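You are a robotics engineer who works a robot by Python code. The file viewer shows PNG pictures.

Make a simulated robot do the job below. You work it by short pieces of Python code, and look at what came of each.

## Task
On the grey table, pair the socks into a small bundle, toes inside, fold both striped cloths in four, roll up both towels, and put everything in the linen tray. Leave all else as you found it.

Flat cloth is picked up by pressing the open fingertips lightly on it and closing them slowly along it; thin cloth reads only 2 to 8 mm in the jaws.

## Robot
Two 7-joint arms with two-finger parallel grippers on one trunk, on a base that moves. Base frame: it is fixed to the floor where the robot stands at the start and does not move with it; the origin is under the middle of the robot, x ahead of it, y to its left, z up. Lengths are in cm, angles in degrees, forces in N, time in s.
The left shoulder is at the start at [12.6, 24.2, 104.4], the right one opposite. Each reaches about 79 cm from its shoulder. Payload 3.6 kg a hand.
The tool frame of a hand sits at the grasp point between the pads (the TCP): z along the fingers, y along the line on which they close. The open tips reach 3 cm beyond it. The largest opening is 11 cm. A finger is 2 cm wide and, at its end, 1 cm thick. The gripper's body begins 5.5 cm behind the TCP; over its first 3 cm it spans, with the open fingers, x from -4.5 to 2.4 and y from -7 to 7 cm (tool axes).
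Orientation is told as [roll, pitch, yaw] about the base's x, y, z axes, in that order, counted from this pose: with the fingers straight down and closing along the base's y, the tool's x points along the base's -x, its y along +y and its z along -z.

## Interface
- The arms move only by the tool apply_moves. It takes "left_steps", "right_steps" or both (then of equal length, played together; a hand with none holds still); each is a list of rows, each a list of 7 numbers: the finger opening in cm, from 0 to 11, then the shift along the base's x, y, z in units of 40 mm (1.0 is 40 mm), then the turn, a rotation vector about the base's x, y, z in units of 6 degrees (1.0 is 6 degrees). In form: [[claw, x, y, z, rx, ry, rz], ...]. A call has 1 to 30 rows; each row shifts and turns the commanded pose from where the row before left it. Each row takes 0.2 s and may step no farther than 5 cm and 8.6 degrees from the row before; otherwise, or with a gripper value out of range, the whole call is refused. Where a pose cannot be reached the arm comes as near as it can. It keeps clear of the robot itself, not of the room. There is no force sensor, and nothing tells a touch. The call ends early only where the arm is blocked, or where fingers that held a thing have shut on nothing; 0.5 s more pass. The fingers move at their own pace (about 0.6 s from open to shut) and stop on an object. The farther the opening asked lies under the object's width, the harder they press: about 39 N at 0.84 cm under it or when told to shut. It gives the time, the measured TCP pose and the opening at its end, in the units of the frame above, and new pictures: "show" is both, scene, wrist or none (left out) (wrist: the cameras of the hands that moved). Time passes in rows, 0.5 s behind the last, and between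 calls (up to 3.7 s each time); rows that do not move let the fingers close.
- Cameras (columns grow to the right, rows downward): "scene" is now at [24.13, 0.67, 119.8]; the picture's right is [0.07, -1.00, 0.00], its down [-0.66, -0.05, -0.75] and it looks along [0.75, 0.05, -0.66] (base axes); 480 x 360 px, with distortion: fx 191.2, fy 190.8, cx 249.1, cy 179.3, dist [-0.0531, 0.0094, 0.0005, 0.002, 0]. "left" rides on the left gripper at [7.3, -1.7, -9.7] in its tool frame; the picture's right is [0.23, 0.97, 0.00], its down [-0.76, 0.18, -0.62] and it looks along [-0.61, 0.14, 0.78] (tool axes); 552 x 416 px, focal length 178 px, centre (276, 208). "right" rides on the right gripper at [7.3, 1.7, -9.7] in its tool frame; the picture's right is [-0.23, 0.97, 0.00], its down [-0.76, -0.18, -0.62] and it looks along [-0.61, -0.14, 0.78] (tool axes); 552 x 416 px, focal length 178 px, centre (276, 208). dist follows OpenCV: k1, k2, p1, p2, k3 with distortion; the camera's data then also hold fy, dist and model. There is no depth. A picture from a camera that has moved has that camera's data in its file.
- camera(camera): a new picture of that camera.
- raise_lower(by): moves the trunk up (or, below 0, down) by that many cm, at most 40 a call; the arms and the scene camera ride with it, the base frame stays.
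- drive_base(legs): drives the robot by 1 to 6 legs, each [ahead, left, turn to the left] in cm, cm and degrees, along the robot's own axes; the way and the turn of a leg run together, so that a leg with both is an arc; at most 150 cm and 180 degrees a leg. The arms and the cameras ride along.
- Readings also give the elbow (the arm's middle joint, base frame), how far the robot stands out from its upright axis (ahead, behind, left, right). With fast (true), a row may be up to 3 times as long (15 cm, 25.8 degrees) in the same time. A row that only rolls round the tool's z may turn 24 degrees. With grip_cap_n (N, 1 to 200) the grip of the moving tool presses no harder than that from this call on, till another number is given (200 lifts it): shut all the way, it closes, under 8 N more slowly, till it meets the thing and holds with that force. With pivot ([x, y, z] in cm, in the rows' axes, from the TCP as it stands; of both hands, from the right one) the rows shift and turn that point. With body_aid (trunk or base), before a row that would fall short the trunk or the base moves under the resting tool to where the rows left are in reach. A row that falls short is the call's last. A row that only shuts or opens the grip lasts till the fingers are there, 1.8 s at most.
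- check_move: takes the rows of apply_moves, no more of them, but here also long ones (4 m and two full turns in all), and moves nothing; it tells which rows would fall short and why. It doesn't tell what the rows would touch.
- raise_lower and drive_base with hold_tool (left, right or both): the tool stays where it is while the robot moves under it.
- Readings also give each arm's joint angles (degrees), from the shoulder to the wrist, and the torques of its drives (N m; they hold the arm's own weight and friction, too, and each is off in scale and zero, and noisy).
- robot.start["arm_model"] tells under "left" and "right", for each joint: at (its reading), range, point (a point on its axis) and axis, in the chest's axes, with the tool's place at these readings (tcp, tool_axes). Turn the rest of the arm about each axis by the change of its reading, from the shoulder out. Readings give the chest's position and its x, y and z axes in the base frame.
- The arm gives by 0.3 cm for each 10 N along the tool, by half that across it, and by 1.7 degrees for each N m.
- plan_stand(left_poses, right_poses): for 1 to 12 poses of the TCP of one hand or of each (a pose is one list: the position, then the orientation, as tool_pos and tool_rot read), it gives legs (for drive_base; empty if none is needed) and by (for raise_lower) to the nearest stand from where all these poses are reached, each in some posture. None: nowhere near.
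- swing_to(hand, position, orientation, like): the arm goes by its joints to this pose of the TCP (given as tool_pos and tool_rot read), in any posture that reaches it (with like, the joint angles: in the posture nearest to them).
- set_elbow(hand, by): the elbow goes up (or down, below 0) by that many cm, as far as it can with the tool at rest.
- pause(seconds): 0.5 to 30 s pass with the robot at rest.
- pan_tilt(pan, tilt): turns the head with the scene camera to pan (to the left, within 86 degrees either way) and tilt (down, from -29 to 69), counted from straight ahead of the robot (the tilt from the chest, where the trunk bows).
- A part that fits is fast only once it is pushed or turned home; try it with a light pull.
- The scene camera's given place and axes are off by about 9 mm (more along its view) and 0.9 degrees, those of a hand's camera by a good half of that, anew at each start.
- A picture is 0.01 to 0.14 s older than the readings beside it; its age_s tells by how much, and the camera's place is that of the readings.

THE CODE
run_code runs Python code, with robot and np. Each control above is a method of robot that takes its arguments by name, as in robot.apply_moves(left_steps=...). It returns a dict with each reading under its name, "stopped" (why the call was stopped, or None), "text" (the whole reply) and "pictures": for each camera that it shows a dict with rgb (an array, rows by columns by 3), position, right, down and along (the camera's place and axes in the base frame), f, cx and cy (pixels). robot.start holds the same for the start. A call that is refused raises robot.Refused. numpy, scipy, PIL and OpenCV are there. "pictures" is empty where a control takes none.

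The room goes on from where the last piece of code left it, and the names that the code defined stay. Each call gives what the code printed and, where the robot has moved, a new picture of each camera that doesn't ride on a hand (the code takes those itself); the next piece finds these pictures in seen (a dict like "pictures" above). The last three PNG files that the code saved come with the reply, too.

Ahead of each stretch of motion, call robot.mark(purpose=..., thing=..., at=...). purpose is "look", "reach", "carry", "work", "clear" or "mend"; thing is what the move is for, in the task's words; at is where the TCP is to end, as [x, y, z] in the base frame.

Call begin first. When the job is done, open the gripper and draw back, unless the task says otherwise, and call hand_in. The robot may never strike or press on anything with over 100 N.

Request:
begin()

```text
The code runs in /workdir/runs/start0.
time: 0.0
left_tool_pos: [48.99, 33.04, 96.67]
left_tool_rot: [-0.2, -0.4, -0.2]
left_gripper_width: 10.99
left_joint angles: [143.9, 63.8, -114.1, 110.7, 145.1, -113.8, 81.3]
left_joint torques: [11.85, -5.71, 5.71, -2.84, -0.07, -0.11, -0.05]
left_elbow: [26.21, 51.01, 113.09]
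right_tool_pos: [45.52, -13.89, 102.54]
right_tool_rot: [0.3, -0.3, 0.0]
right_gripper_width: 10.99
right_joint angles: [139.9, 37.6, -96.2, 112.2, -98.5, 113.7, -143.5]
right_joint torques: [14.35, -0.29, 4.95, -1.56, 0.02, -0.01, -0.03]
right_elbow: [34.99, -40.91, 118.51]
trunk travel left (down, up): [-16.3, 60.0]
robot x, y, heading: [-0.13, 0.04, -0.2]
stands out: [54.0, 27.0, 58.0, 47.0]
chest position: [10.69, 0.01, 104.96]
chest axes: [[0.955, 0.0, -0.2965], [0.0, 1.0, -0.0001], [0.2965, 0.0001, 0.955]]
head pan, tilt: [4.1, 41.3]
at 0 s; pictures: scene
```

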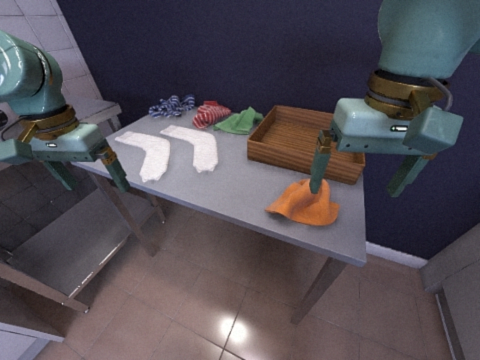

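```python
import numpy as np, cv2
from PIL import Image
print(robot.start.keys())
print(robot.start['text'])
print(robot.start['arm_model'])
p=robot.start['pictures']['scene']
print({k:v for k,v in p.items() if k!='rgb'})
Image.fromarray(p['rgb']).resize((1440,1080),Image.BICUBIC).save('s0.png')
for c in ['left','right']:
    r=robot.camera(camera=c)
    pp=r['pictures'][c]
    print({k:v for k,v in pp.items() if k!='rgb'})
    Image.fromarray(pp['rgb']).resize((1104,832),Image.BICUBIC).save(c+'0.png')
```

```text
dict_keys(['stopped', 'text', 'time', 'left_tool_pos', 'left_tool_rot', 'left_gripper_width', 'left_joint angles', 'left_joint torques', 'left_elbow', 'right_tool_pos', 'right_tool_rot', 'right_gripper_width', 'right_joint angles', 'right_joint torques', 'right_elbow', 'trunk travel left (down, up)', 'robot x, y, heading', 'stands out', 'chest position', 'chest axes', 'head pan, tilt', 'pictures', 'arm_model'])
time: 0.0
left_tool_pos: [48.99, 33.04, 96.67]
left_tool_rot: [-0.2, -0.4, -0.2]
left_gripper_width: 10.99
left_joint angles: [143.9, 63.8, -114.1, 110.7, 145.1, -113.8, 81.3]
left_joint torques: [11.85, -5.71, 5.71, -2.84, -0.07, -0.11, -0.05]
left_elbow: [26.21, 51.01, 113.09]
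right_tool_pos: [45.52, -13.89, 102.54]
right_tool_rot: [0.3, -0.3, 0.0]
right_gripper_width: 10.99
right_joint angles: [139.9, 37.6, -96.2, 112.2, -98.5, 113.7, -143.5]
right_joint torques: [14.35, -0.29, 4.95, -1.56, 0.02, -0.01, -0.03]
right_elbow: [34.99, -40.91, 118.51]
trunk travel left (down, up): [-16.3, 60.0]
robot x, y, heading: [-0.13, 0.04, -0.2]
stands out: [54.0, 27.0, 58.0, 47.0]
chest position: [10.69, 0.01, 104.96]
chest axes: [[0.955, 0.0, -0.2965], [0.0, 1.0, -0.0001], [0.2965, 0.0001, 0.955]]
head pan, tilt: [4.1, 41.3]
{'left': {'at': [143.95, 63.84, -114.07, 110.66, 145.1, -113.81, 81.3], 'range': [[-66.0, 170.0], [-23.0, 147.0], [-147.0, 147.0], [2.0, 144.0], [-164.0, 164.0], [-164.0, 164.0], [-172.0, 172.0]], 'point': [[1.92, 17.36, 0.01], [1.92, 24.16, 0.01], [4.35, 32.56, 3.35], [12.38, 50.99, 12.38], [20.08, 46.64, 16.27], [33.16, 33.06, 21.56], [34.83, 33.04, 16.32]], 'axis': [[0.0, -1.0, -0.0001], [-0.8089, -0.0001, 0.588], [-0.2592, -0.8975, -0.3567], [0.5233, 0.1799, -0.8329], [-0.6681, 0.6934, -0.27], [-0.9679, -0.1266, 0.2172], [-0.3033, 0.003, 0.9529]], 'slides': [False, False, False, False, False, False, False], 'tcp': [38.93, 33.0, 3.46], 'tool_axes': [[-0.9529, 0.0033, -0.3034], [0.004, 1.0, -0.0018], [0.3033, -0.003, -0.9529]]}, 'right': {'at': [139.94, 37.58, -96.17, 112.16, -98.47, 113.68, -143.46], 'range': [[-66.0, 170.0], [-23.0, 147.0], [-147.0, 147.0], [2.0, 144.0], [-164.0, 164.0], [-164.0, 164.0], [-172.0, 172.0]], 'point': [[1.93, -17.38, 0.01], [1.93, -24.18, 0.01], [6.7, -29.89, 5.69], [19.2, -40.91, 20.1], [23.36, -32.85, 23.44], [28.16, -14.05, 26.12], [29.82, -14.02, 20.88]], 'axis': [[0.0, -1.0, -0.0001], [0.7658, 0.0001, -0.643], [0.5096, -0.6099, 0.6069], [-0.7192, 0.0851, 0.6895], [0.2451, 0.9597, 0.1372], [-0.3425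, 0.6984, -0.6284], [0.3016, 0.0062, -0.9534]], 'slides': [False, False, False, False, False, False, False], 'tcp': [33.89, -13.93, 8.01], 'tool_axes': [[-0.9534, -0.0008, -0.3016], [-0.0026, 1.0, 0.0057], [0.3016, 0.0062, -0.9534]]}}
{'position': array([ 24.13,   0.67, 119.8 ]), 'right': array([ 0.0707, -0.9975,  0.    ]), 'down': array([-0.6591, -0.0468, -0.7506]), 'along': array([ 0.7487,  0.0531, -0.6608]), 'f': 191.2, 'cx': 249.1, 'cy': 179.3, 'fy': 190.8, 'dist': array([-0.0531,  0.0094,  0.0005,  0.002 ,  0.    ]), 'model': 'radial', 'age_s': 0.025}
{'position': array([ 41.54,  31.37, 106.36]), 'right': array([-0.2254,  0.9743, -0.004 ]), 'down': array([0.7593, 0.1783, 0.6259]), 'along': array([ 0.6105,  0.1381, -0.7799]), 'f': 177.8, 'cx': 276.0, 'cy': 208.0, 'age_s': 0.026}
{'position': array([ 38.19, -12.36, 112.28]), 'right': array([0.2248, 0.9744, 0.0065]), 'down': array([ 0.7604, -0.1796,  0.6241]), 'along': array([ 0.6093, -0.1354, -0.7813]), 'f': 177.8, 'cx': 276.0, 'cy': 208.0, 'age_s': 0.026}
at 0 s; pictures: s0.png, left0.png, right0.png
```

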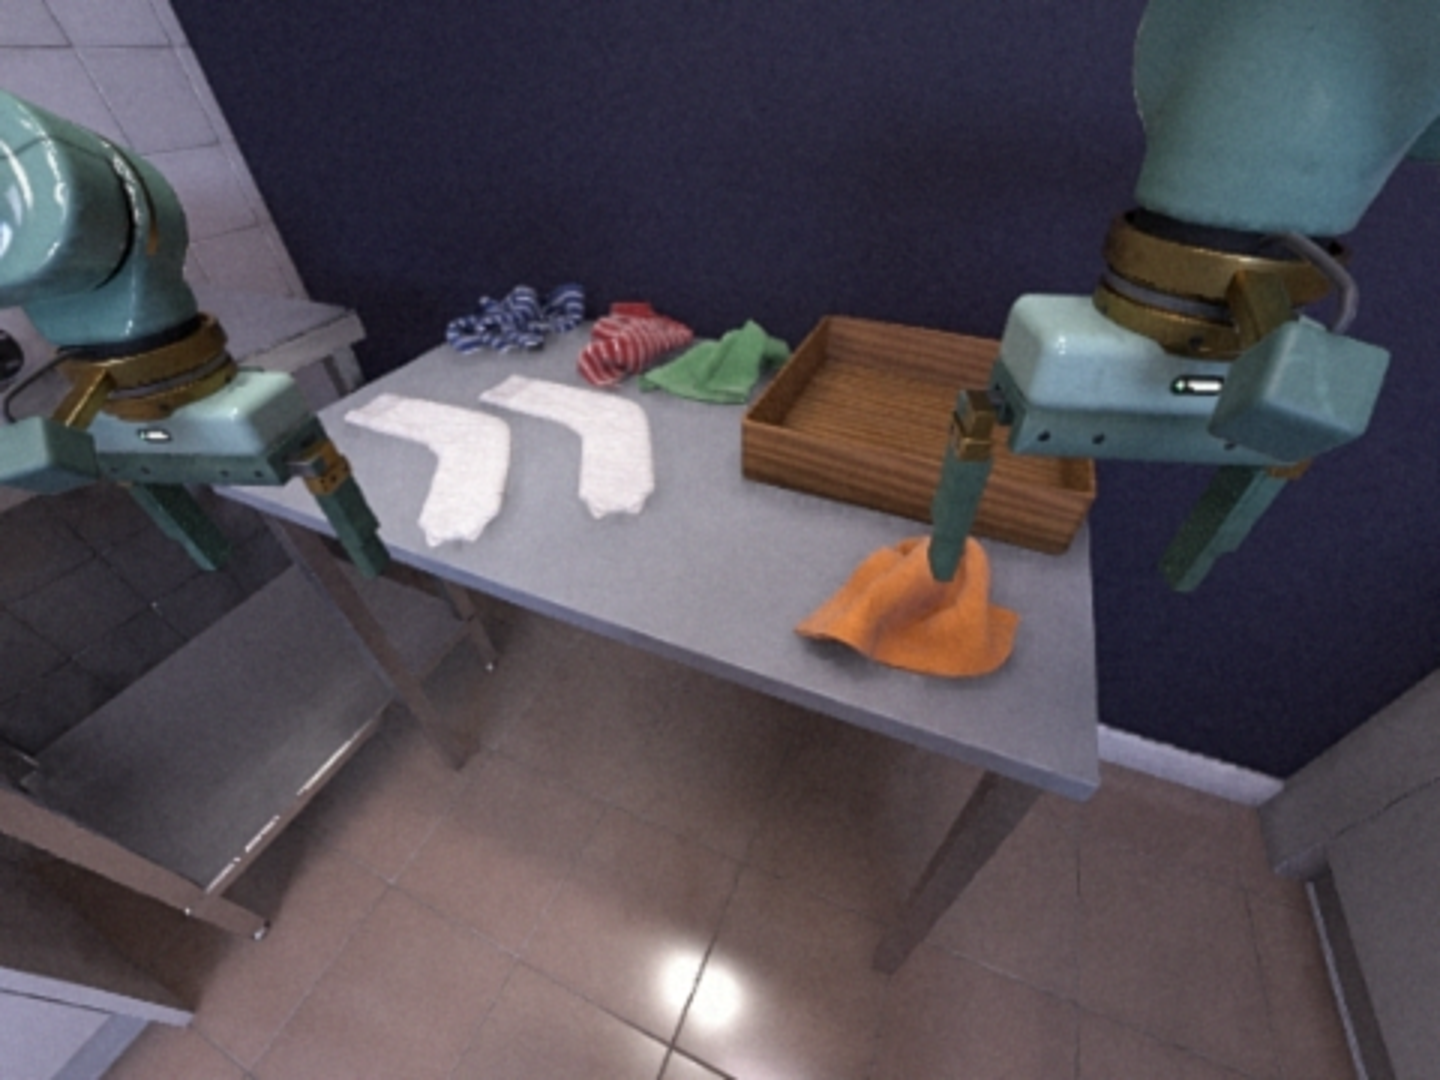

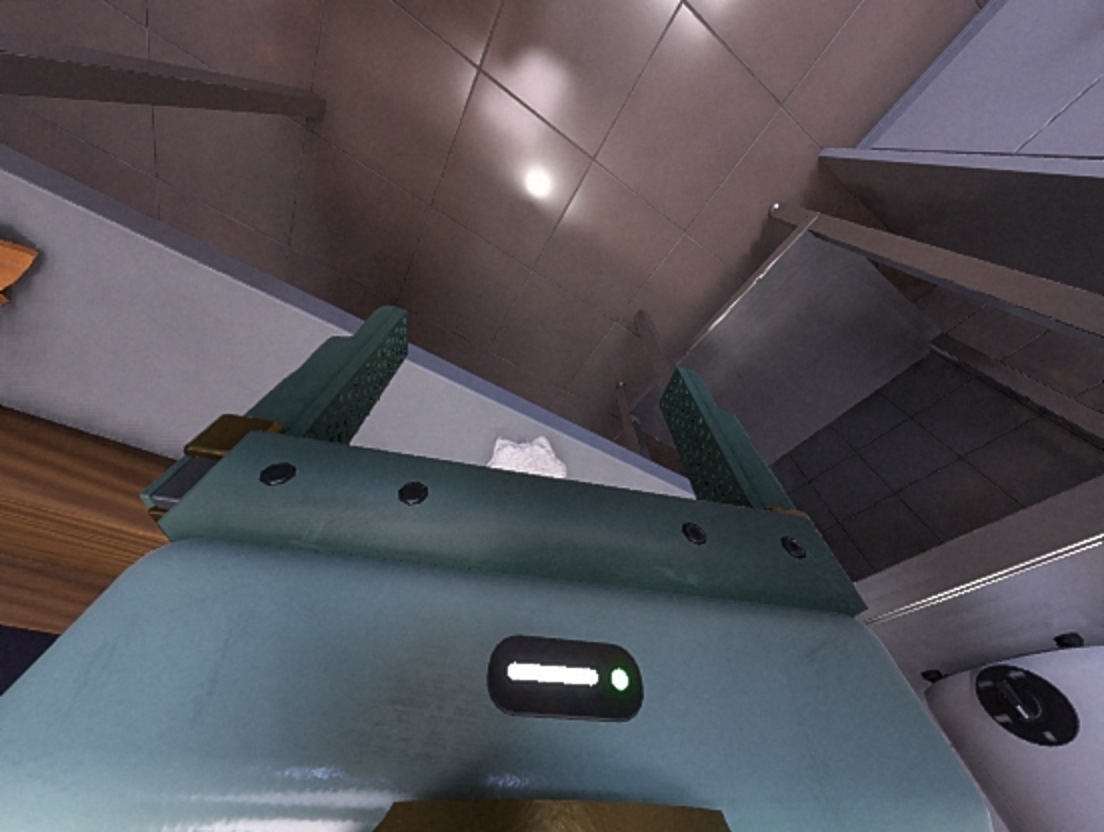

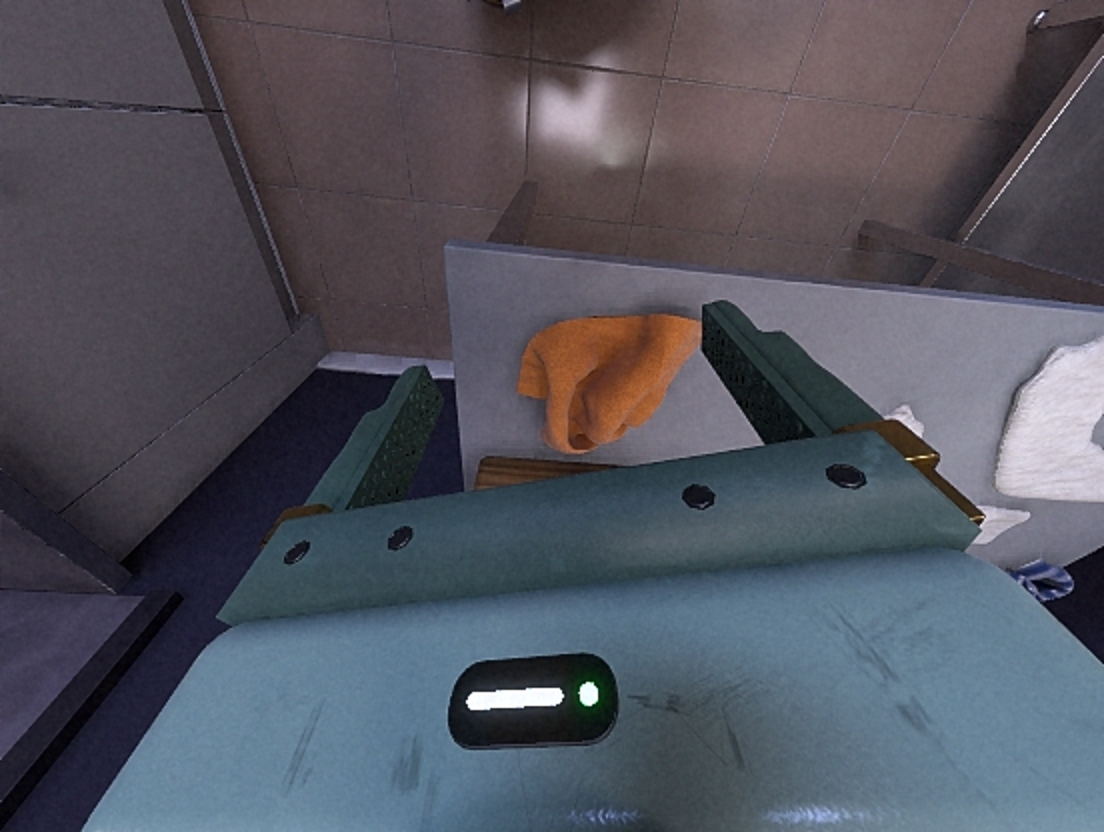

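```python
from scipy.spatial.transform import Rotation as Rot
def ray(p,u,v):
    if 'dist' in p and p.get('dist') is not None:
        K=np.array([[p['f'],0,p['cx']],[0,p.get('fy',p['f']),p['cy']],[0,0,1.]])
        x,y=cv2.undistortPointsIter(np.array([[[u,v]]],float),K,np.array(p['dist'],float),None,None,(3,100,1e-9))[0,0]
    else:
        x=(u-p['cx'])/p['f']; y=(v-p['cy'])/p['f']
    d=np.array(p['along'])+x*np.array(p['right'])+y*np.array(p['down'])
    return np.array(p['position'],float), d/np.linalg.norm(d)
def onz(p,u,v,z):
    o,d=ray(p,u,v); return o+d*(z-o[2])/d[2]
def proj(p,P):
    P=np.atleast_2d(np.array(P,float))-np.array(p['position'])
    z=P@np.array(p['along']); x=P@np.array(p['right'])/z; y=P@np.array(p['down'])/z
    if 'dist' in p and p.get('dist') is not None:
        k1,k2,p1,p2,k3=p['dist']; r2=x*x+y*y; f=1+k1*r2+k2*r2*r2+k3*r2**3
        x,y=x*f+2*p1*x*y+p2*(r2+2*x*x), y*f+p1*(r2+2*y*y)+2*p2*x*y
    return np.stack([p['cx']+p['f']*x,p['cy']+p.get('fy',p['f'])*y],-1), z
def tri(*rays):
    A=np.zeros((3,3));b=np.zeros(3)
    for o,d in rays:
        M=np.eye(3)-np.outer(d,d);A+=M;b+=M@o
    X=np.linalg.solve(A,b)
    return X,[round(float(np.linalg.norm(np.cross(X-o,d))),2) for o,d in rays]
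S0=robot.start['pictures']['scene']
L0=robot.camera(camera='left')['pictures']['left'];R0=robot.camera(camera='right')['pictures']['right']
def c(u,v,s): return ((u+.5)/s-.5,(v+.5)/s-.5)
print('corner',tri(ray(S0,*c(1098,783,3)),ray(R0,*c(445,245,2))))
print('orange tip',tri(ray(S0,*c(795,629,3)),ray(L0,*c(40,252,2)),ray(R0,*c(703,322,2))))
print('tray corner',tri(ray(S0,*c(1095,493,3)),ray(R0,*c(479,474,2))))
print('sock',tri(ray(S0,*c(432,545,3)),ray(L0,*c(545,436,2))))
print('sock',tri(ray(S0,*c(476,541,3)),ray(L0,*c(498,437,2))))
```

```text
corner (array([ 43.05730389, -21.65078646,  82.57676824]), [0.14, 0.14])
orange tip (array([55.65940058, -1.21478942, 80.84459445]), [0.78, 0.15, 0.7])
tray corner (array([ 52.44254514, -18.97892345,  99.0142842 ]), [0.95, 0.95])
sock (array([63.77637781, 35.58042219, 81.59482209]), [0.32, 0.32])
sock (array([64.82047197, 31.30751346, 81.58067079]), [0.23, 0.23])
at 0 s; pictures: none, as the robot has not moved
```

```python
TZ=81.5
for n,(u,v) in dict(FR=(1098,783),FL=(215,487),BL=(447,343),FRmid=(1090,520),trayFL=(742,474),trayFR=(1063,555),org=(910,620),sock1toe=(452,540),sock1cuff=(360,408),sock2toe=(615,512),sock2cuff=(497,388),blue=(510,335),red=(625,365),green=(710,385)).items():
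    print(n,onz(S0,*c(u,v,3),TZ).round(1))
def topview(p,z,x0,x1,y0,y1,s=8,grid=10,M=None):
    # picture: up = +x, left = +y
    xs=np.arange(x1,x0,-1/s); ys=np.arange(y1,y0,-1/s)
    X,Y=np.meshgrid(xs,ys,indexing='ij')
    P=np.stack([X.ravel(),Y.ravel(),np.full(X.size,z)],-1)
    if M is not None: P=M(P)
    uv,zz=proj(p,P)
    d=P-np.array(p['position']); 
    rr=np.hypot(d@np.array(p['right']),d@np.array(p['down']))/np.maximum(zz,1e-6)
    uv[(zz<=0)|(rr>2.3)]=-10
    im=cv2.remap(p['rgb'],uv[:,0].reshape(X.shape).astype('f'),uv[:,1].reshape(X.shape).astype('f'),cv2.INTER_CUBIC)
    im=np.ascontiguousarray(im)
    if grid:
        ov=im.copy()
        for x in np.arange(np.ceil(x0/grid)*grid,x1,grid):
            r=int(round((x1-x)*s)); cv2.line(ov,(0,r),(im.shape[1],r),(255,255,0),1); cv2.putText(im,'%g'%x,(2,r-2),0,0.45,(255,255,0),1);cv2.putText(ov,'%g'%x,(2,r-2),0,0.45,(255,255,0),1)
        for y in np.arange(np.ceil(y0/grid)*grid,y1,grid):
            r=int(round((y1-y)*s)); cv2.line(ov,(r,0),(r,im.shape[0]),(255,255,0),1); cv2.putText(im,'%g'%y,(r+2,12),0,0.45,(255,255,0),1);cv2.putText(ov,'%g'%y,(r+2,12),0,0.45,(255,255,0),1)
        im=cv2.addWeighted(im,0.7,ov,0.3,0)
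    return im
Image.fromarray(topview(S0,TZ,30,140,-40,100,8)).save('top.png')
```

```text
FR [ 43.7 -22.2  81.5]
FL [72.4 67.8 81.5]
BL [114.8  59.1  81.5]
FRmid [ 73.2 -32.4  81.5]
trayFL [78.9  5.3 81.5]
trayFR [ 67.3 -27.5  81.5]
org [ 57.8 -11.1  81.5]
sock1toe [65.2 34.1 81.5]
sock1cuff [91.8 60.9 81.5]
sock2toe [70.9 18.3 81.5]
sock2cuff [98.6 43.2 81.5]
blue [118.6  49.2  81.5]
red [107.3  25.9  81.5]
green [101.2  11.8  81.5]
at 0 s; pictures: top.png
```

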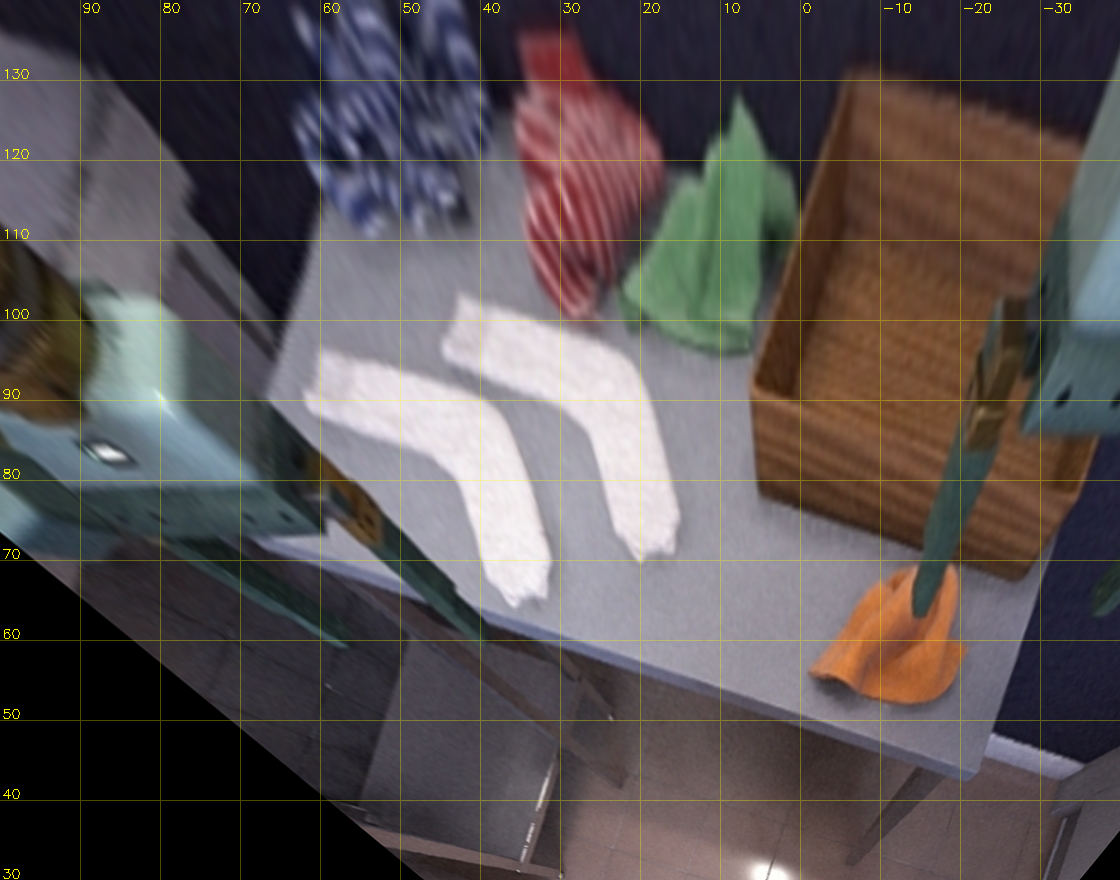

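```python
th=np.radians(-17.7)
U=np.array([np.cos(th),np.sin(th),0]);V=np.array([-np.sin(th),np.cos(th),0])
def uv(P): return np.array([P@U,P@V,P[2]]).round(1)
for n,(u,v) in dict(steel_leg=(262,935),cab=(190,1022),cab2=(60,1080),tableleg_FL=(460,768),tableleg_FR=(885,972),leg=(490,668),wall=(1100,760),wall2=(1280,805),rightcab=(1275,870),rc2=(1370,1078)).items():
    P=onz(S0,*c(u,v,3),0); print(n,P.round(1),uv(P))
for n,(u,v) in dict(cab=(822,152),cab2=(1100,160),cab3=(1000,2),steel=(778,207)).items():
    P=onz(L0,*c(u,v,2),0); print(n,P.round(1),uv(P))
for n,(u,v) in dict(basefront=(505,10)).items():
    for z in (0,10,20,30):
        P=onz(R0,*c(u,v,2),z); print(n,P.round(1),uv(P))
for n,(u,v) in dict(FR=(1098,783),FL=(215,487),BL=(447,343),FRmid=(1090,520),trayFL=(742,474),trayFR=(1063,555),org=(910,620),sock1toe=(452,540),sock1cuff=(360,408),sock2toe=(615,512),sock2cuff=(497,388),blue=(510,350),red=(625,375),green=(710,385)).items():
    print(n,uv(onz(S0,*c(u,v,3),TZ)))
Image.fromarray(topview(L0,0,-60,140,-60,160,4,20)).save('a.png')
Image.fromarray(topview(S0,0,-60,140,-60,160,4,20)).save('b.png')
```

```text
steel_leg [44.1 91.5  0. ] [ 14.1 100.6   0. ]
cab [31.  95.3  0. ] [  0.5 100.2   0. ]
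cab2 [ 22.5 110.5   0. ] [-12.2 112.1   0. ]
tableleg_FL [78.9 68.5  0. ] [54.3 89.2  0. ]
tableleg_FR [ 48.4 -21.2   0. ] [52.5 -5.4  0. ]
leg [105.5  72.5   0. ] [ 78.5 101.1   0. ]
wall [ 90.8 -73.2   0. ] [108.7 -42.2   0. ]
wall2 [  82.1 -108.6    0. ] [111.3 -78.5   0. ]
rightcab [ 68.8 -99.7   0. ] [ 95.9 -74.    0. ]
rc2 [ 38.1 -96.4   0. ] [ 65.6 -80.2   0. ]
cab [30.9 94.7  0. ] [ 0.6 99.6  0. ]
cab2 [ 17.1 161.1   0. ] [-32.7 158.7   0. ]
cab3 [  2.3 112.6   0. ] [-32. 108.   0.]
steel [43.4 91.5  0. ] [ 13.5 100.4   0. ]
basefront [ 16.4 -16.9   0. ] [ 20.8 -11.1   0. ]
basefront [ 18.4 -16.5  10. ] [ 22.5 -10.1  10. ]
basefront [ 20.3 -16.1  20. ] [24.2 -9.1 20. ]
basefront [ 22.2 -15.7  30. ] [26.  -8.2 30. ]
FR [48.4 -7.8 81.5]
FL [48.4 86.6 81.5]
BL [91.4 91.2 81.5]
FRmid [79.6 -8.6 81.5]
trayFL [73.5 29.  81.5]
trayFR [72.5 -5.8 81.5]
org [58.4  7.  81.5]
sock1toe [51.8 52.3 81.5]
sock1cuff [68.9 85.9 81.5]
sock2toe [62.  39.  81.5]
sock2cuff [80.8 71.1 81.5]
blue [92.7 78.6 81.5]
red [91.2 55.4 81.5]
green [92.9 42.  81.5]
at 0 s; pictures: a.png, b.png
```

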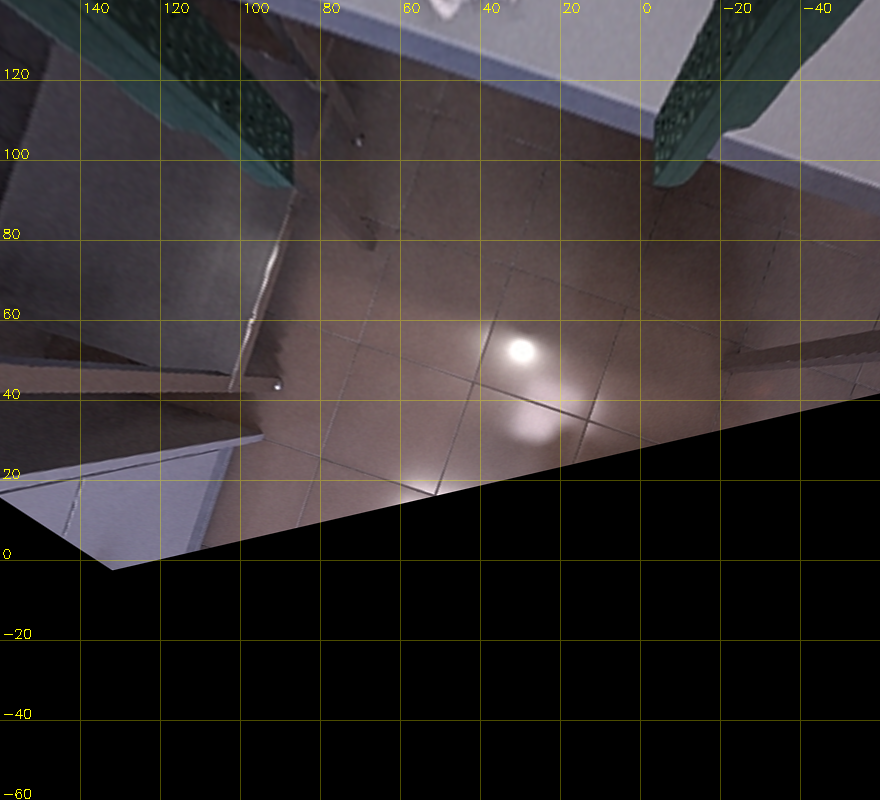

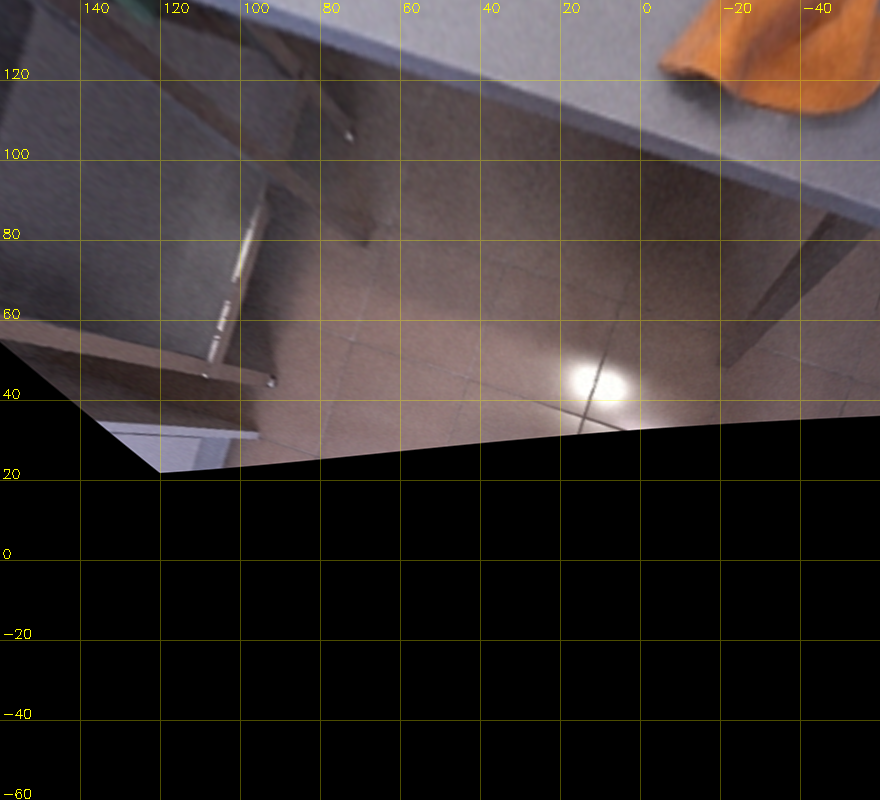

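```python
robot.mark(purpose='look',thing='room left of the grey table',at=[49,33,96.7])
r=robot.pan_tilt(pan=60,tilt=25)
SL=r['pictures']['scene']
def big(p,name,s=3,box=None):
    im=Image.fromarray(p['rgb'])
    if box: im=im.crop(box)
    im.resize((int(im.width*s),int(im.height*s)),Image.BICUBIC).save(name)
big(SL,'a.png')
print(r['text'])
```

```text
time: 1.6
left_tool_pos: [49.02, 33.04, 96.65]
left_tool_rot: [-0.2, -0.3, -0.2]
left_gripper_width: 10.99
left_joint angles: [143.9, 63.8, -114.1, 110.6, 145.1, -113.8, 81.3]
left_joint torques: [12.19, -5.7, 5.91, -2.84, -0.04, -0.11, -0.05]
left_elbow: [26.21, 51.01, 113.09]
right_tool_pos: [45.54, -13.89, 102.52]
right_tool_rot: [0.3, -0.2, 0.0]
right_gripper_width: 10.99
right_joint angles: [139.9, 37.6, -96.2, 112.1, -98.5, 113.7, -143.5]
right_joint torques: [14.47, -0.27, 5.11, -1.59, 0.0, -0.03, -0.01]
right_elbow: [34.99, -40.91, 118.51]
trunk travel left (down, up): [-16.3, 60.0]
robot x, y, heading: [-0.13, 0.04, -0.2]
stands out: [54.0, 27.0, 58.0, 47.0]
chest position: [10.69, 0.01, 104.96]
chest axes: [[0.955, 0.0, -0.2965], [0.0, 1.0, -0.0001], [0.2965, 0.0001, 0.955]]
head pan, tilt: [59.9, 25.0]
at 2 s; pictures: scene, a.png
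```

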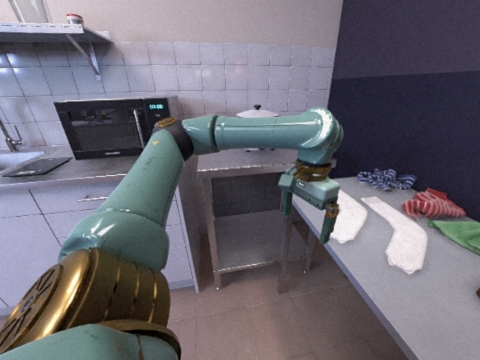

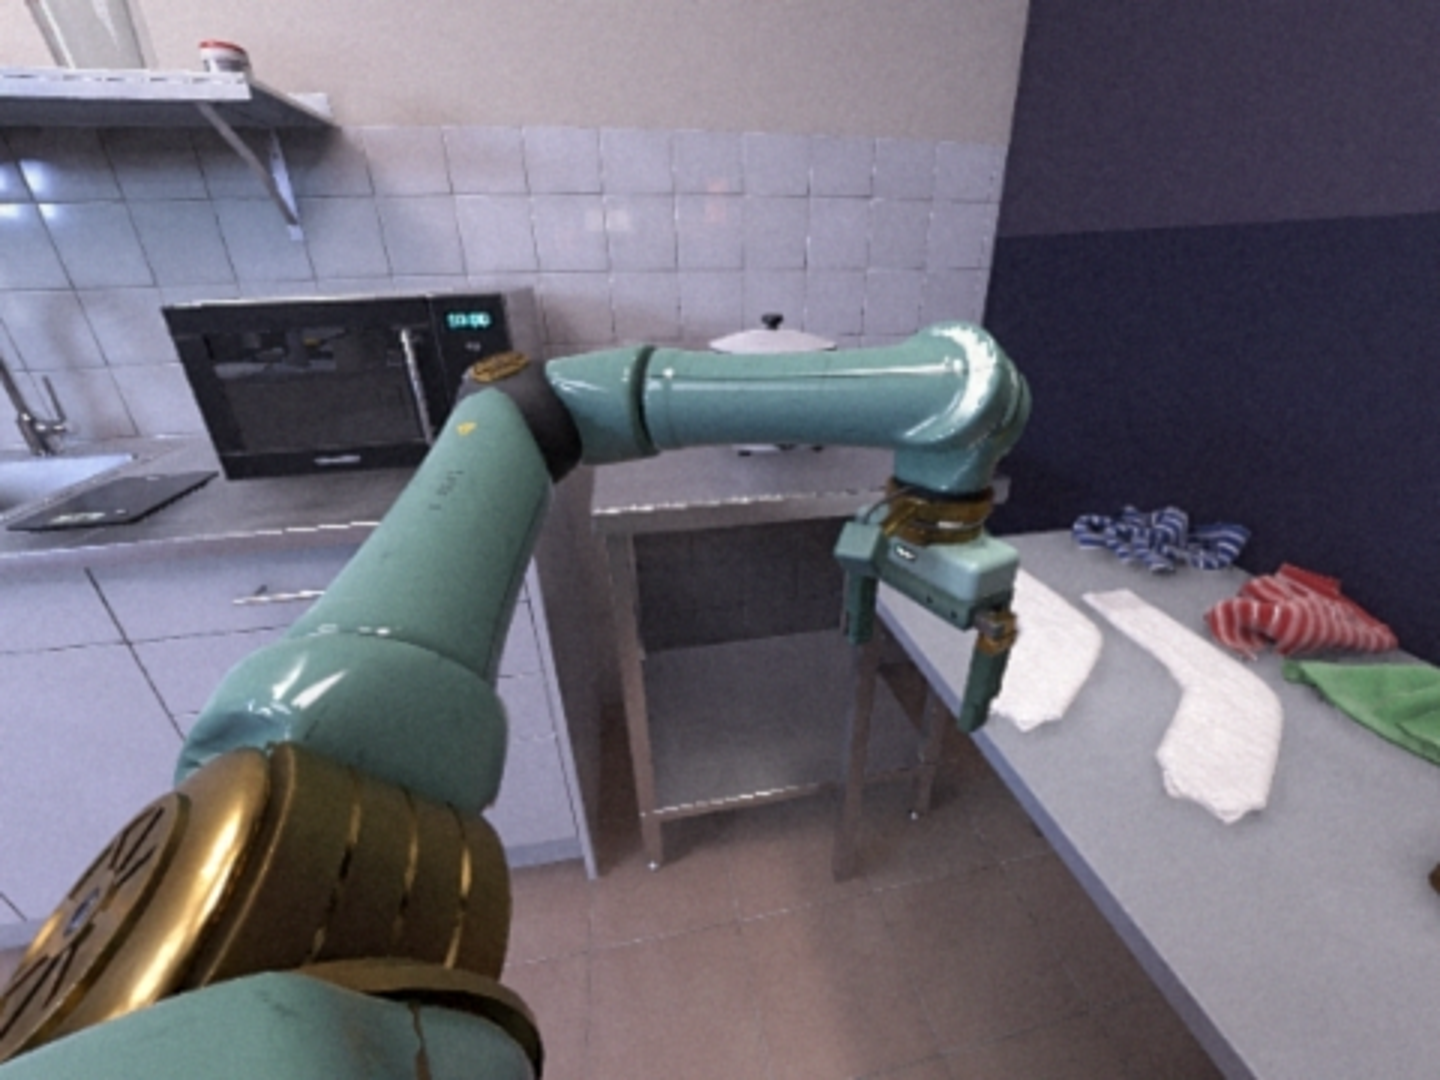

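```python
print(tri(ray(S0,*c(358,312,3)),ray(SL,*c(1003,480,3))))
for z in (85,90):
  for n,(u,v) in dict(cooker=(780,452),micro=(420,470),steelc=(593,510),counter=(300,530)).items():
    P=onz(SL,*c(u,v,3),z); print(n,uv(P))
for n,(u,v) in dict(BLish=(1075,530),e=(1010,535),front=(1100,910),front2=(1255,1075),back=(1420,665),back2=(1250,570)).items():
    P=onz(SL,*c(u,v,3),TZ); print(n,uv(P))
def W(u,v,z): return U*u+V*v+np.array([0,0,z])
```

```text
(array([125.6193664 ,  82.06799546,  82.69911284]), [0.21, 0.21])
cooker [ 50.9 138.5  85. ]
micro [-28.1 143.3  85. ]
steelc [  9.6 111.2  85. ]
counter [-38.8 113.2  85. ]
cooker [ 46.3 122.   90. ]
micro [-22.2 126.2  90. ]
steelc [10.5 98.4 90. ]
counter [-31.5 100.1  90. ]
BLish [92.8 92.1 81.5]
e [80.  92.7 81.5]
front [46.3 33.5 81.5]
front2 [47.9 23.1 81.5]
back [105.9  48.7  81.5]
back2 [109.4  72.8  81.5]
at 2 s; pictures: none, as the robot has not moved
```

```python
robot.mark(purpose='reach',thing='socks',at=list(W(69,80,110)))
r=robot.raise_lower(by=14)
print(r['text'])
r=robot.pan_tilt(pan=0,tilt=52)
T=W(18,47,0)
r=robot.drive_base(legs=[[float(T[0]),float(T[1]),-17.5]])
print(r['text'])
S1=r['pictures']['scene'];big(S1,'a.png')
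print({k:v for k,v in S1.items() if k!='rgb'})
```

```text
time: 3.9
left_tool_pos: [49.09, 33.0, 110.57]
left_tool_rot: [-0.1, -0.5, -0.2]
left_gripper_width: 10.99
left_joint angles: [123.9, 57.4, -104.9, 97.8, 142.7, -115.9, 77.6]
left_joint torques: [14.61, -4.33, 6.48, -2.51, 0.01, -0.15, -0.01]
left_elbow: [24.8, 48.88, 126.39]
right_tool_pos: [45.58, -13.89, 116.39]
right_tool_rot: [0.4, -0.4, 0.0]
right_gripper_width: 10.99
right_joint angles: [129.9, 33.6, -100.5, 100.7, -100.1, 112.5, -151.5]
right_joint torques: [16.59, 0.47, 5.44, -1.3, 0.12, 0.13, -0.04]
right_elbow: [30.89, -39.0, 132.81]
trunk travel left (down, up): [-30.3, 46.0]
robot x, y, heading: [-0.13, 0.04, -0.2]
stands out: [54.0, 27.0, 56.0, 46.0]
chest position: [5.33, 0.03, 119.06]
chest axes: [[0.9894, 0.0, -0.1452], [0.0, 1.0, -0.0001], [0.1452, 0.0001, 0.9894]]
head pan, tilt: [59.9, 25.0]
time: 10.4
left_tool_pos: [93.59, 50.76, 110.68]
left_tool_rot: [-0.1, -0.5, -17.5]
left_gripper_width: 10.99
left_joint angles: [124.1, 57.4, -105.0, 97.8, 142.9, -116.1, 77.7]
left_joint torques: [14.03, -4.06, 6.32, -2.52, -0.12, -0.06, -0.06]
left_elbow: [75.2, 73.11, 126.5]
right_tool_pos: [76.31, 6.97, 116.53]
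right_tool_rot: [0.4, -0.3, -17.4]
right_gripper_width: 10.99
right_joint angles: [130.0, 33.5, -100.5, 100.5, -100.0, 112.7, -151.7]
right_joint torques: [15.77, 0.26, 5.11, -1.28, 0.0, -0.01, -0.01]
right_elbow: [54.89, -12.61, 132.88]
trunk travel left (down, up): [-30.4, 45.9]
robot x, y, heading: [36.93, 33.82, -17.3]
stands out: [54.0, 30.0, 56.0, 46.0]
chest position: [42.05, 32.26, 119.07]
chest axes: [[0.9446, -0.2947, -0.1444], [0.2978, 0.9546, -0.0003], [0.1379, -0.0427, 0.9895]]
head pan, tilt: [0.0, 52.0]
{'position': array([ 52.36,  29.05, 132.74]), 'right': array([-2.975e-01, -9.547e-01,  3.000e-04]), 'down': array([-0.7527,  0.2344, -0.6152]), 'along': array([ 0.5873, -0.1832, -0.7884]), 'f': 191.2, 'cx': 249.1, 'cy': 179.3, 'fy': 190.8, 'dist': array([-0.0531,  0.0094,  0.0005,  0.002 ,  0.    ]), 'model': 'radial', 'age_s': 0.049}
at 10 s; pictures: scene, a.png
```

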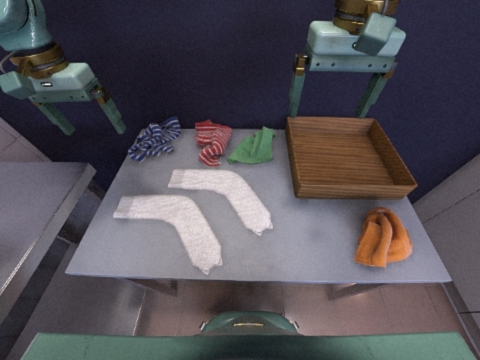

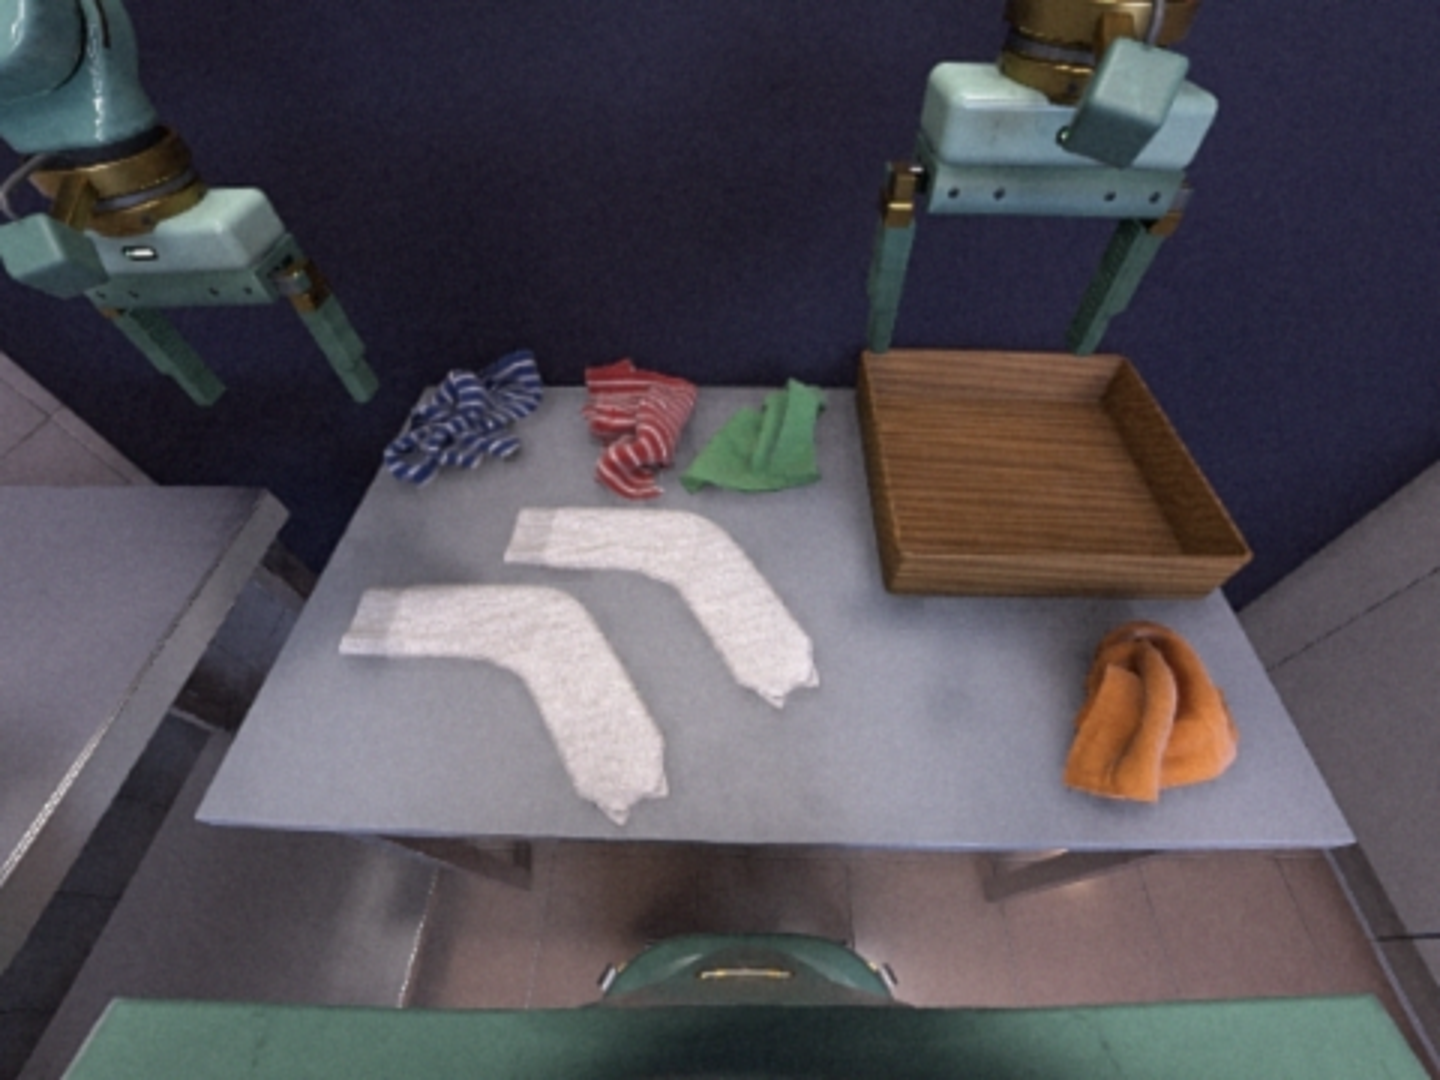

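```python
L1=robot.camera(camera='left')['pictures']['left'];R1=robot.camera(camera='right')['pictures']['right']
big(L1,'b.png',2);big(R1,'c.png',2)
for n,a,b in [('FR',(1098,783),(1354,842)),('trayFLb',(742,474),(888,594)),('trayFLt',(742,420),(895,556)),('trayFRb',(1063,555),(1207,600)),('trayFRt',(1095,493),(1252,556)),('trayBLt',(828,315),(862,350)),('toe',(432,545),(622,825)),('toe2',(599,518),(779,709)),('cuff',(345,417),(339,653)),('cuff2',(480,397),(504,560))]:
    X,e=tri(ray(S0,*c(*a,3)),ray(S1,*c(*b,3)));print(n,uv(X),e)
Mt=lambda P: P[:,0:1]*U+P[:,1:2]*V+P[:,2:3]*np.array([0,0,1.])
Image.fromarray(topview(S1,TZ,40,115,-15,100,11,10,Mt)).save('a.png')
```

```text
FR [49.6 -8.6 79.7] [0.01, 0.01]
trayFLb [73.8 29.1 81.4] [0.06, 0.06]
trayFLt [74.2 29.4 88. ] [0.23, 0.23]
trayFRb [73.5 -6.  80.8] [0.04, 0.04]
trayFRt [74.1 -6.3 88.2] [0.05, 0.05]
trayBLt [107.5  28.9  88.6] [0.03, 0.03]
toe [51.  54.3 80.9] [0.16, 0.16]
toe2 [61.5 40.9 80.5] [0.03, 0.03]
cuff [65.8 84.7 82. ] [0.12, 0.12]
cuff2 [77.4 70.9 81.9] [0.21, 0.21]
at 10 s; pictures: b.png, c.png, a.png
```

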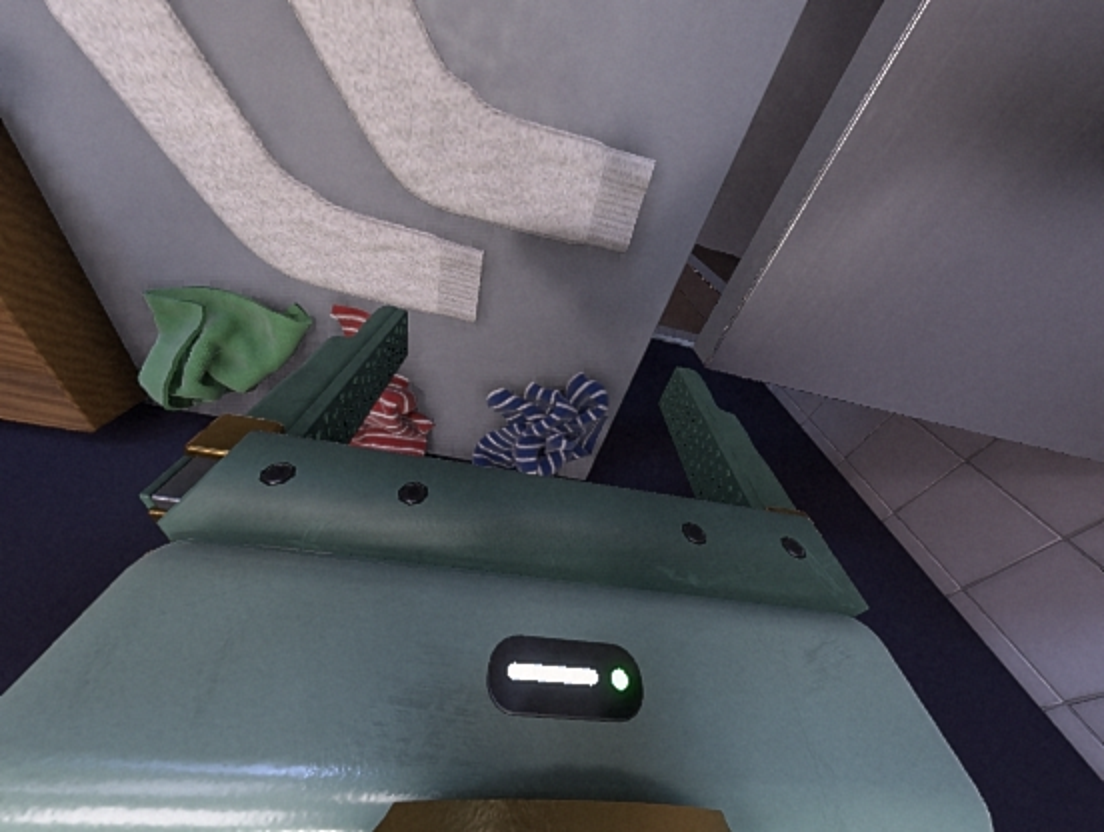

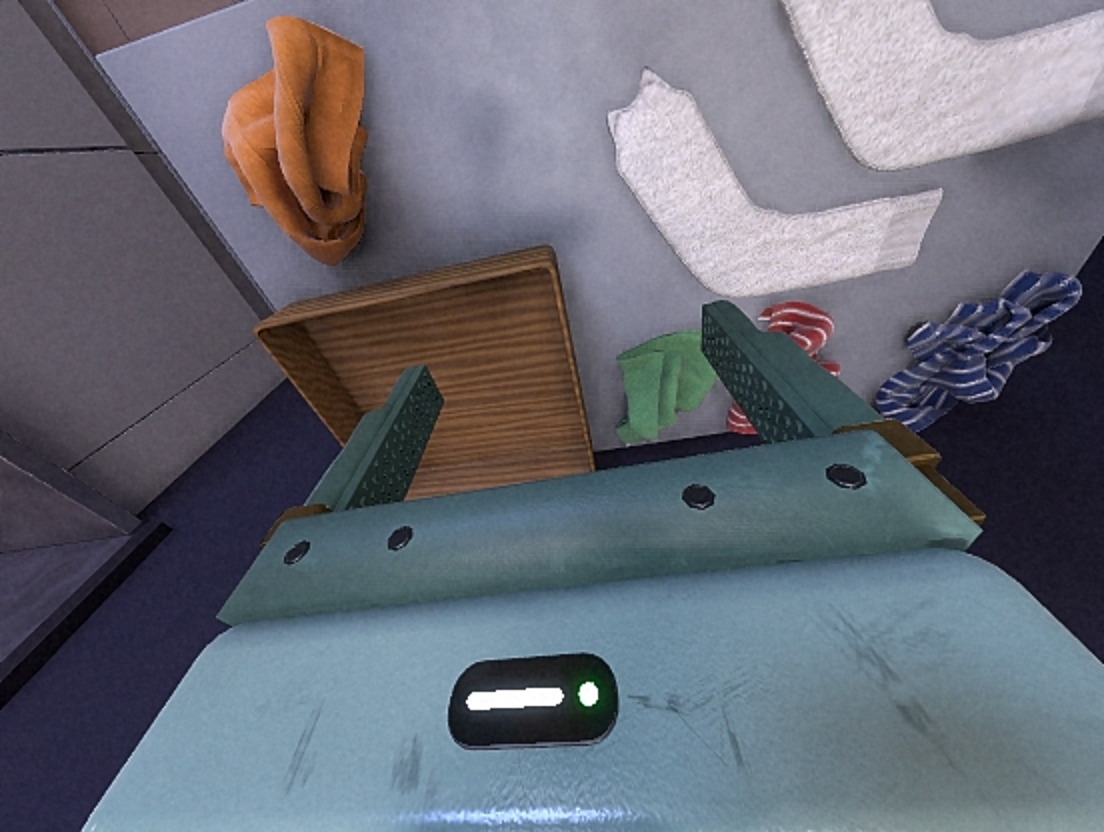

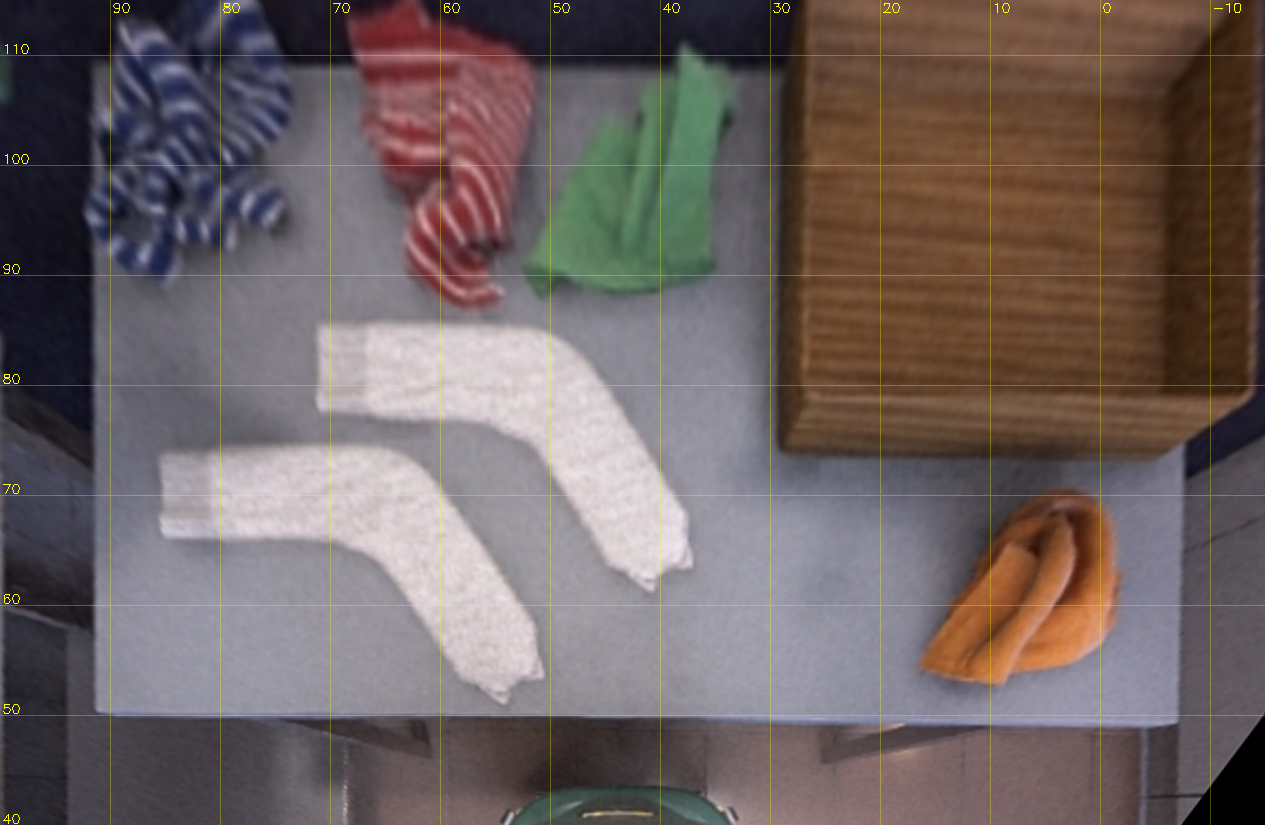

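```python
RB=np.diag([-1.,1,-1])
def Rt(rpy): return Rot.from_euler('xyz',rpy,degrees=True).as_matrix()@RB
def rpy_of(R): return Rot.from_matrix(R@RB.T).as_euler('xyz',degrees=True)
st=robot.camera(camera='scene'); print(st.keys())
def zoom(p,box,s,name,pts=None,step=10):
    im=Image.fromarray(p['rgb']).crop(box); im=np.array(im.resize((int(im.width*s),int(im.height*s)),Image.BICUBIC))
    for x in range((box[0]//step+1)*step,box[2],step):
        X=int((x-box[0]+.5)*s); cv2.line(im,(X,0),(X,6),(255,255,0),1); cv2.putText(im,str(x),(X-10,18),0,.35,(255,255,0),1)
    for y in range((box[1]//step+1)*step,box[3],step):
        Y=int((y-box[1]+.5)*s); cv2.line(im,(0,Y),(6,Y),(255,255,0),1); cv2.putText(im,str(y),(8,Y+4),0,.35,(255,255,0),1)
    if pts is not None:
        for q in pts: cv2.circle(im,(int((q[0]-box[0]+.5)*s),int((q[1]-box[1]+.5)*s)),2,(255,0,0),-1)
    if name: Image.fromarray(im).save(name)
    return im
def tips(st,h,w=None):
    R=Rt(st[h+'_tool_rot']);P=np.array(st[h+'_tool_pos']);w=st[h+'_gripper_width'] if w is None else w
    return np.array([P+R@np.array([x,s*(w/2+t),3]) for s in(-1,1) for t in (0,1) for x in (-1,1)])
st1=r
a=zoom(L1,(160,135,380,235),6,None,proj(L1,tips(st1,'left'))[0])
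b=zoom(R1,(175,135,395,235),6,None,proj(R1,tips(st1,'right'))[0])
Image.fromarray(np.vstack([a,b])).save('a.png')
a=zoom(S1,(40,80,150,150),8,None,proj(S1,tips(st1,'left'))[0])
b=zoom(S1,(275,70,385,140),8,None,proj(S1,tips(st1,'right'))[0])
Image.fromarray(np.vstack([a,b])).save('b.png')
```

```text
dict_keys(['stopped', 'text', 'taken', 'pictures'])
at 10 s; pictures: a.png, b.png
```

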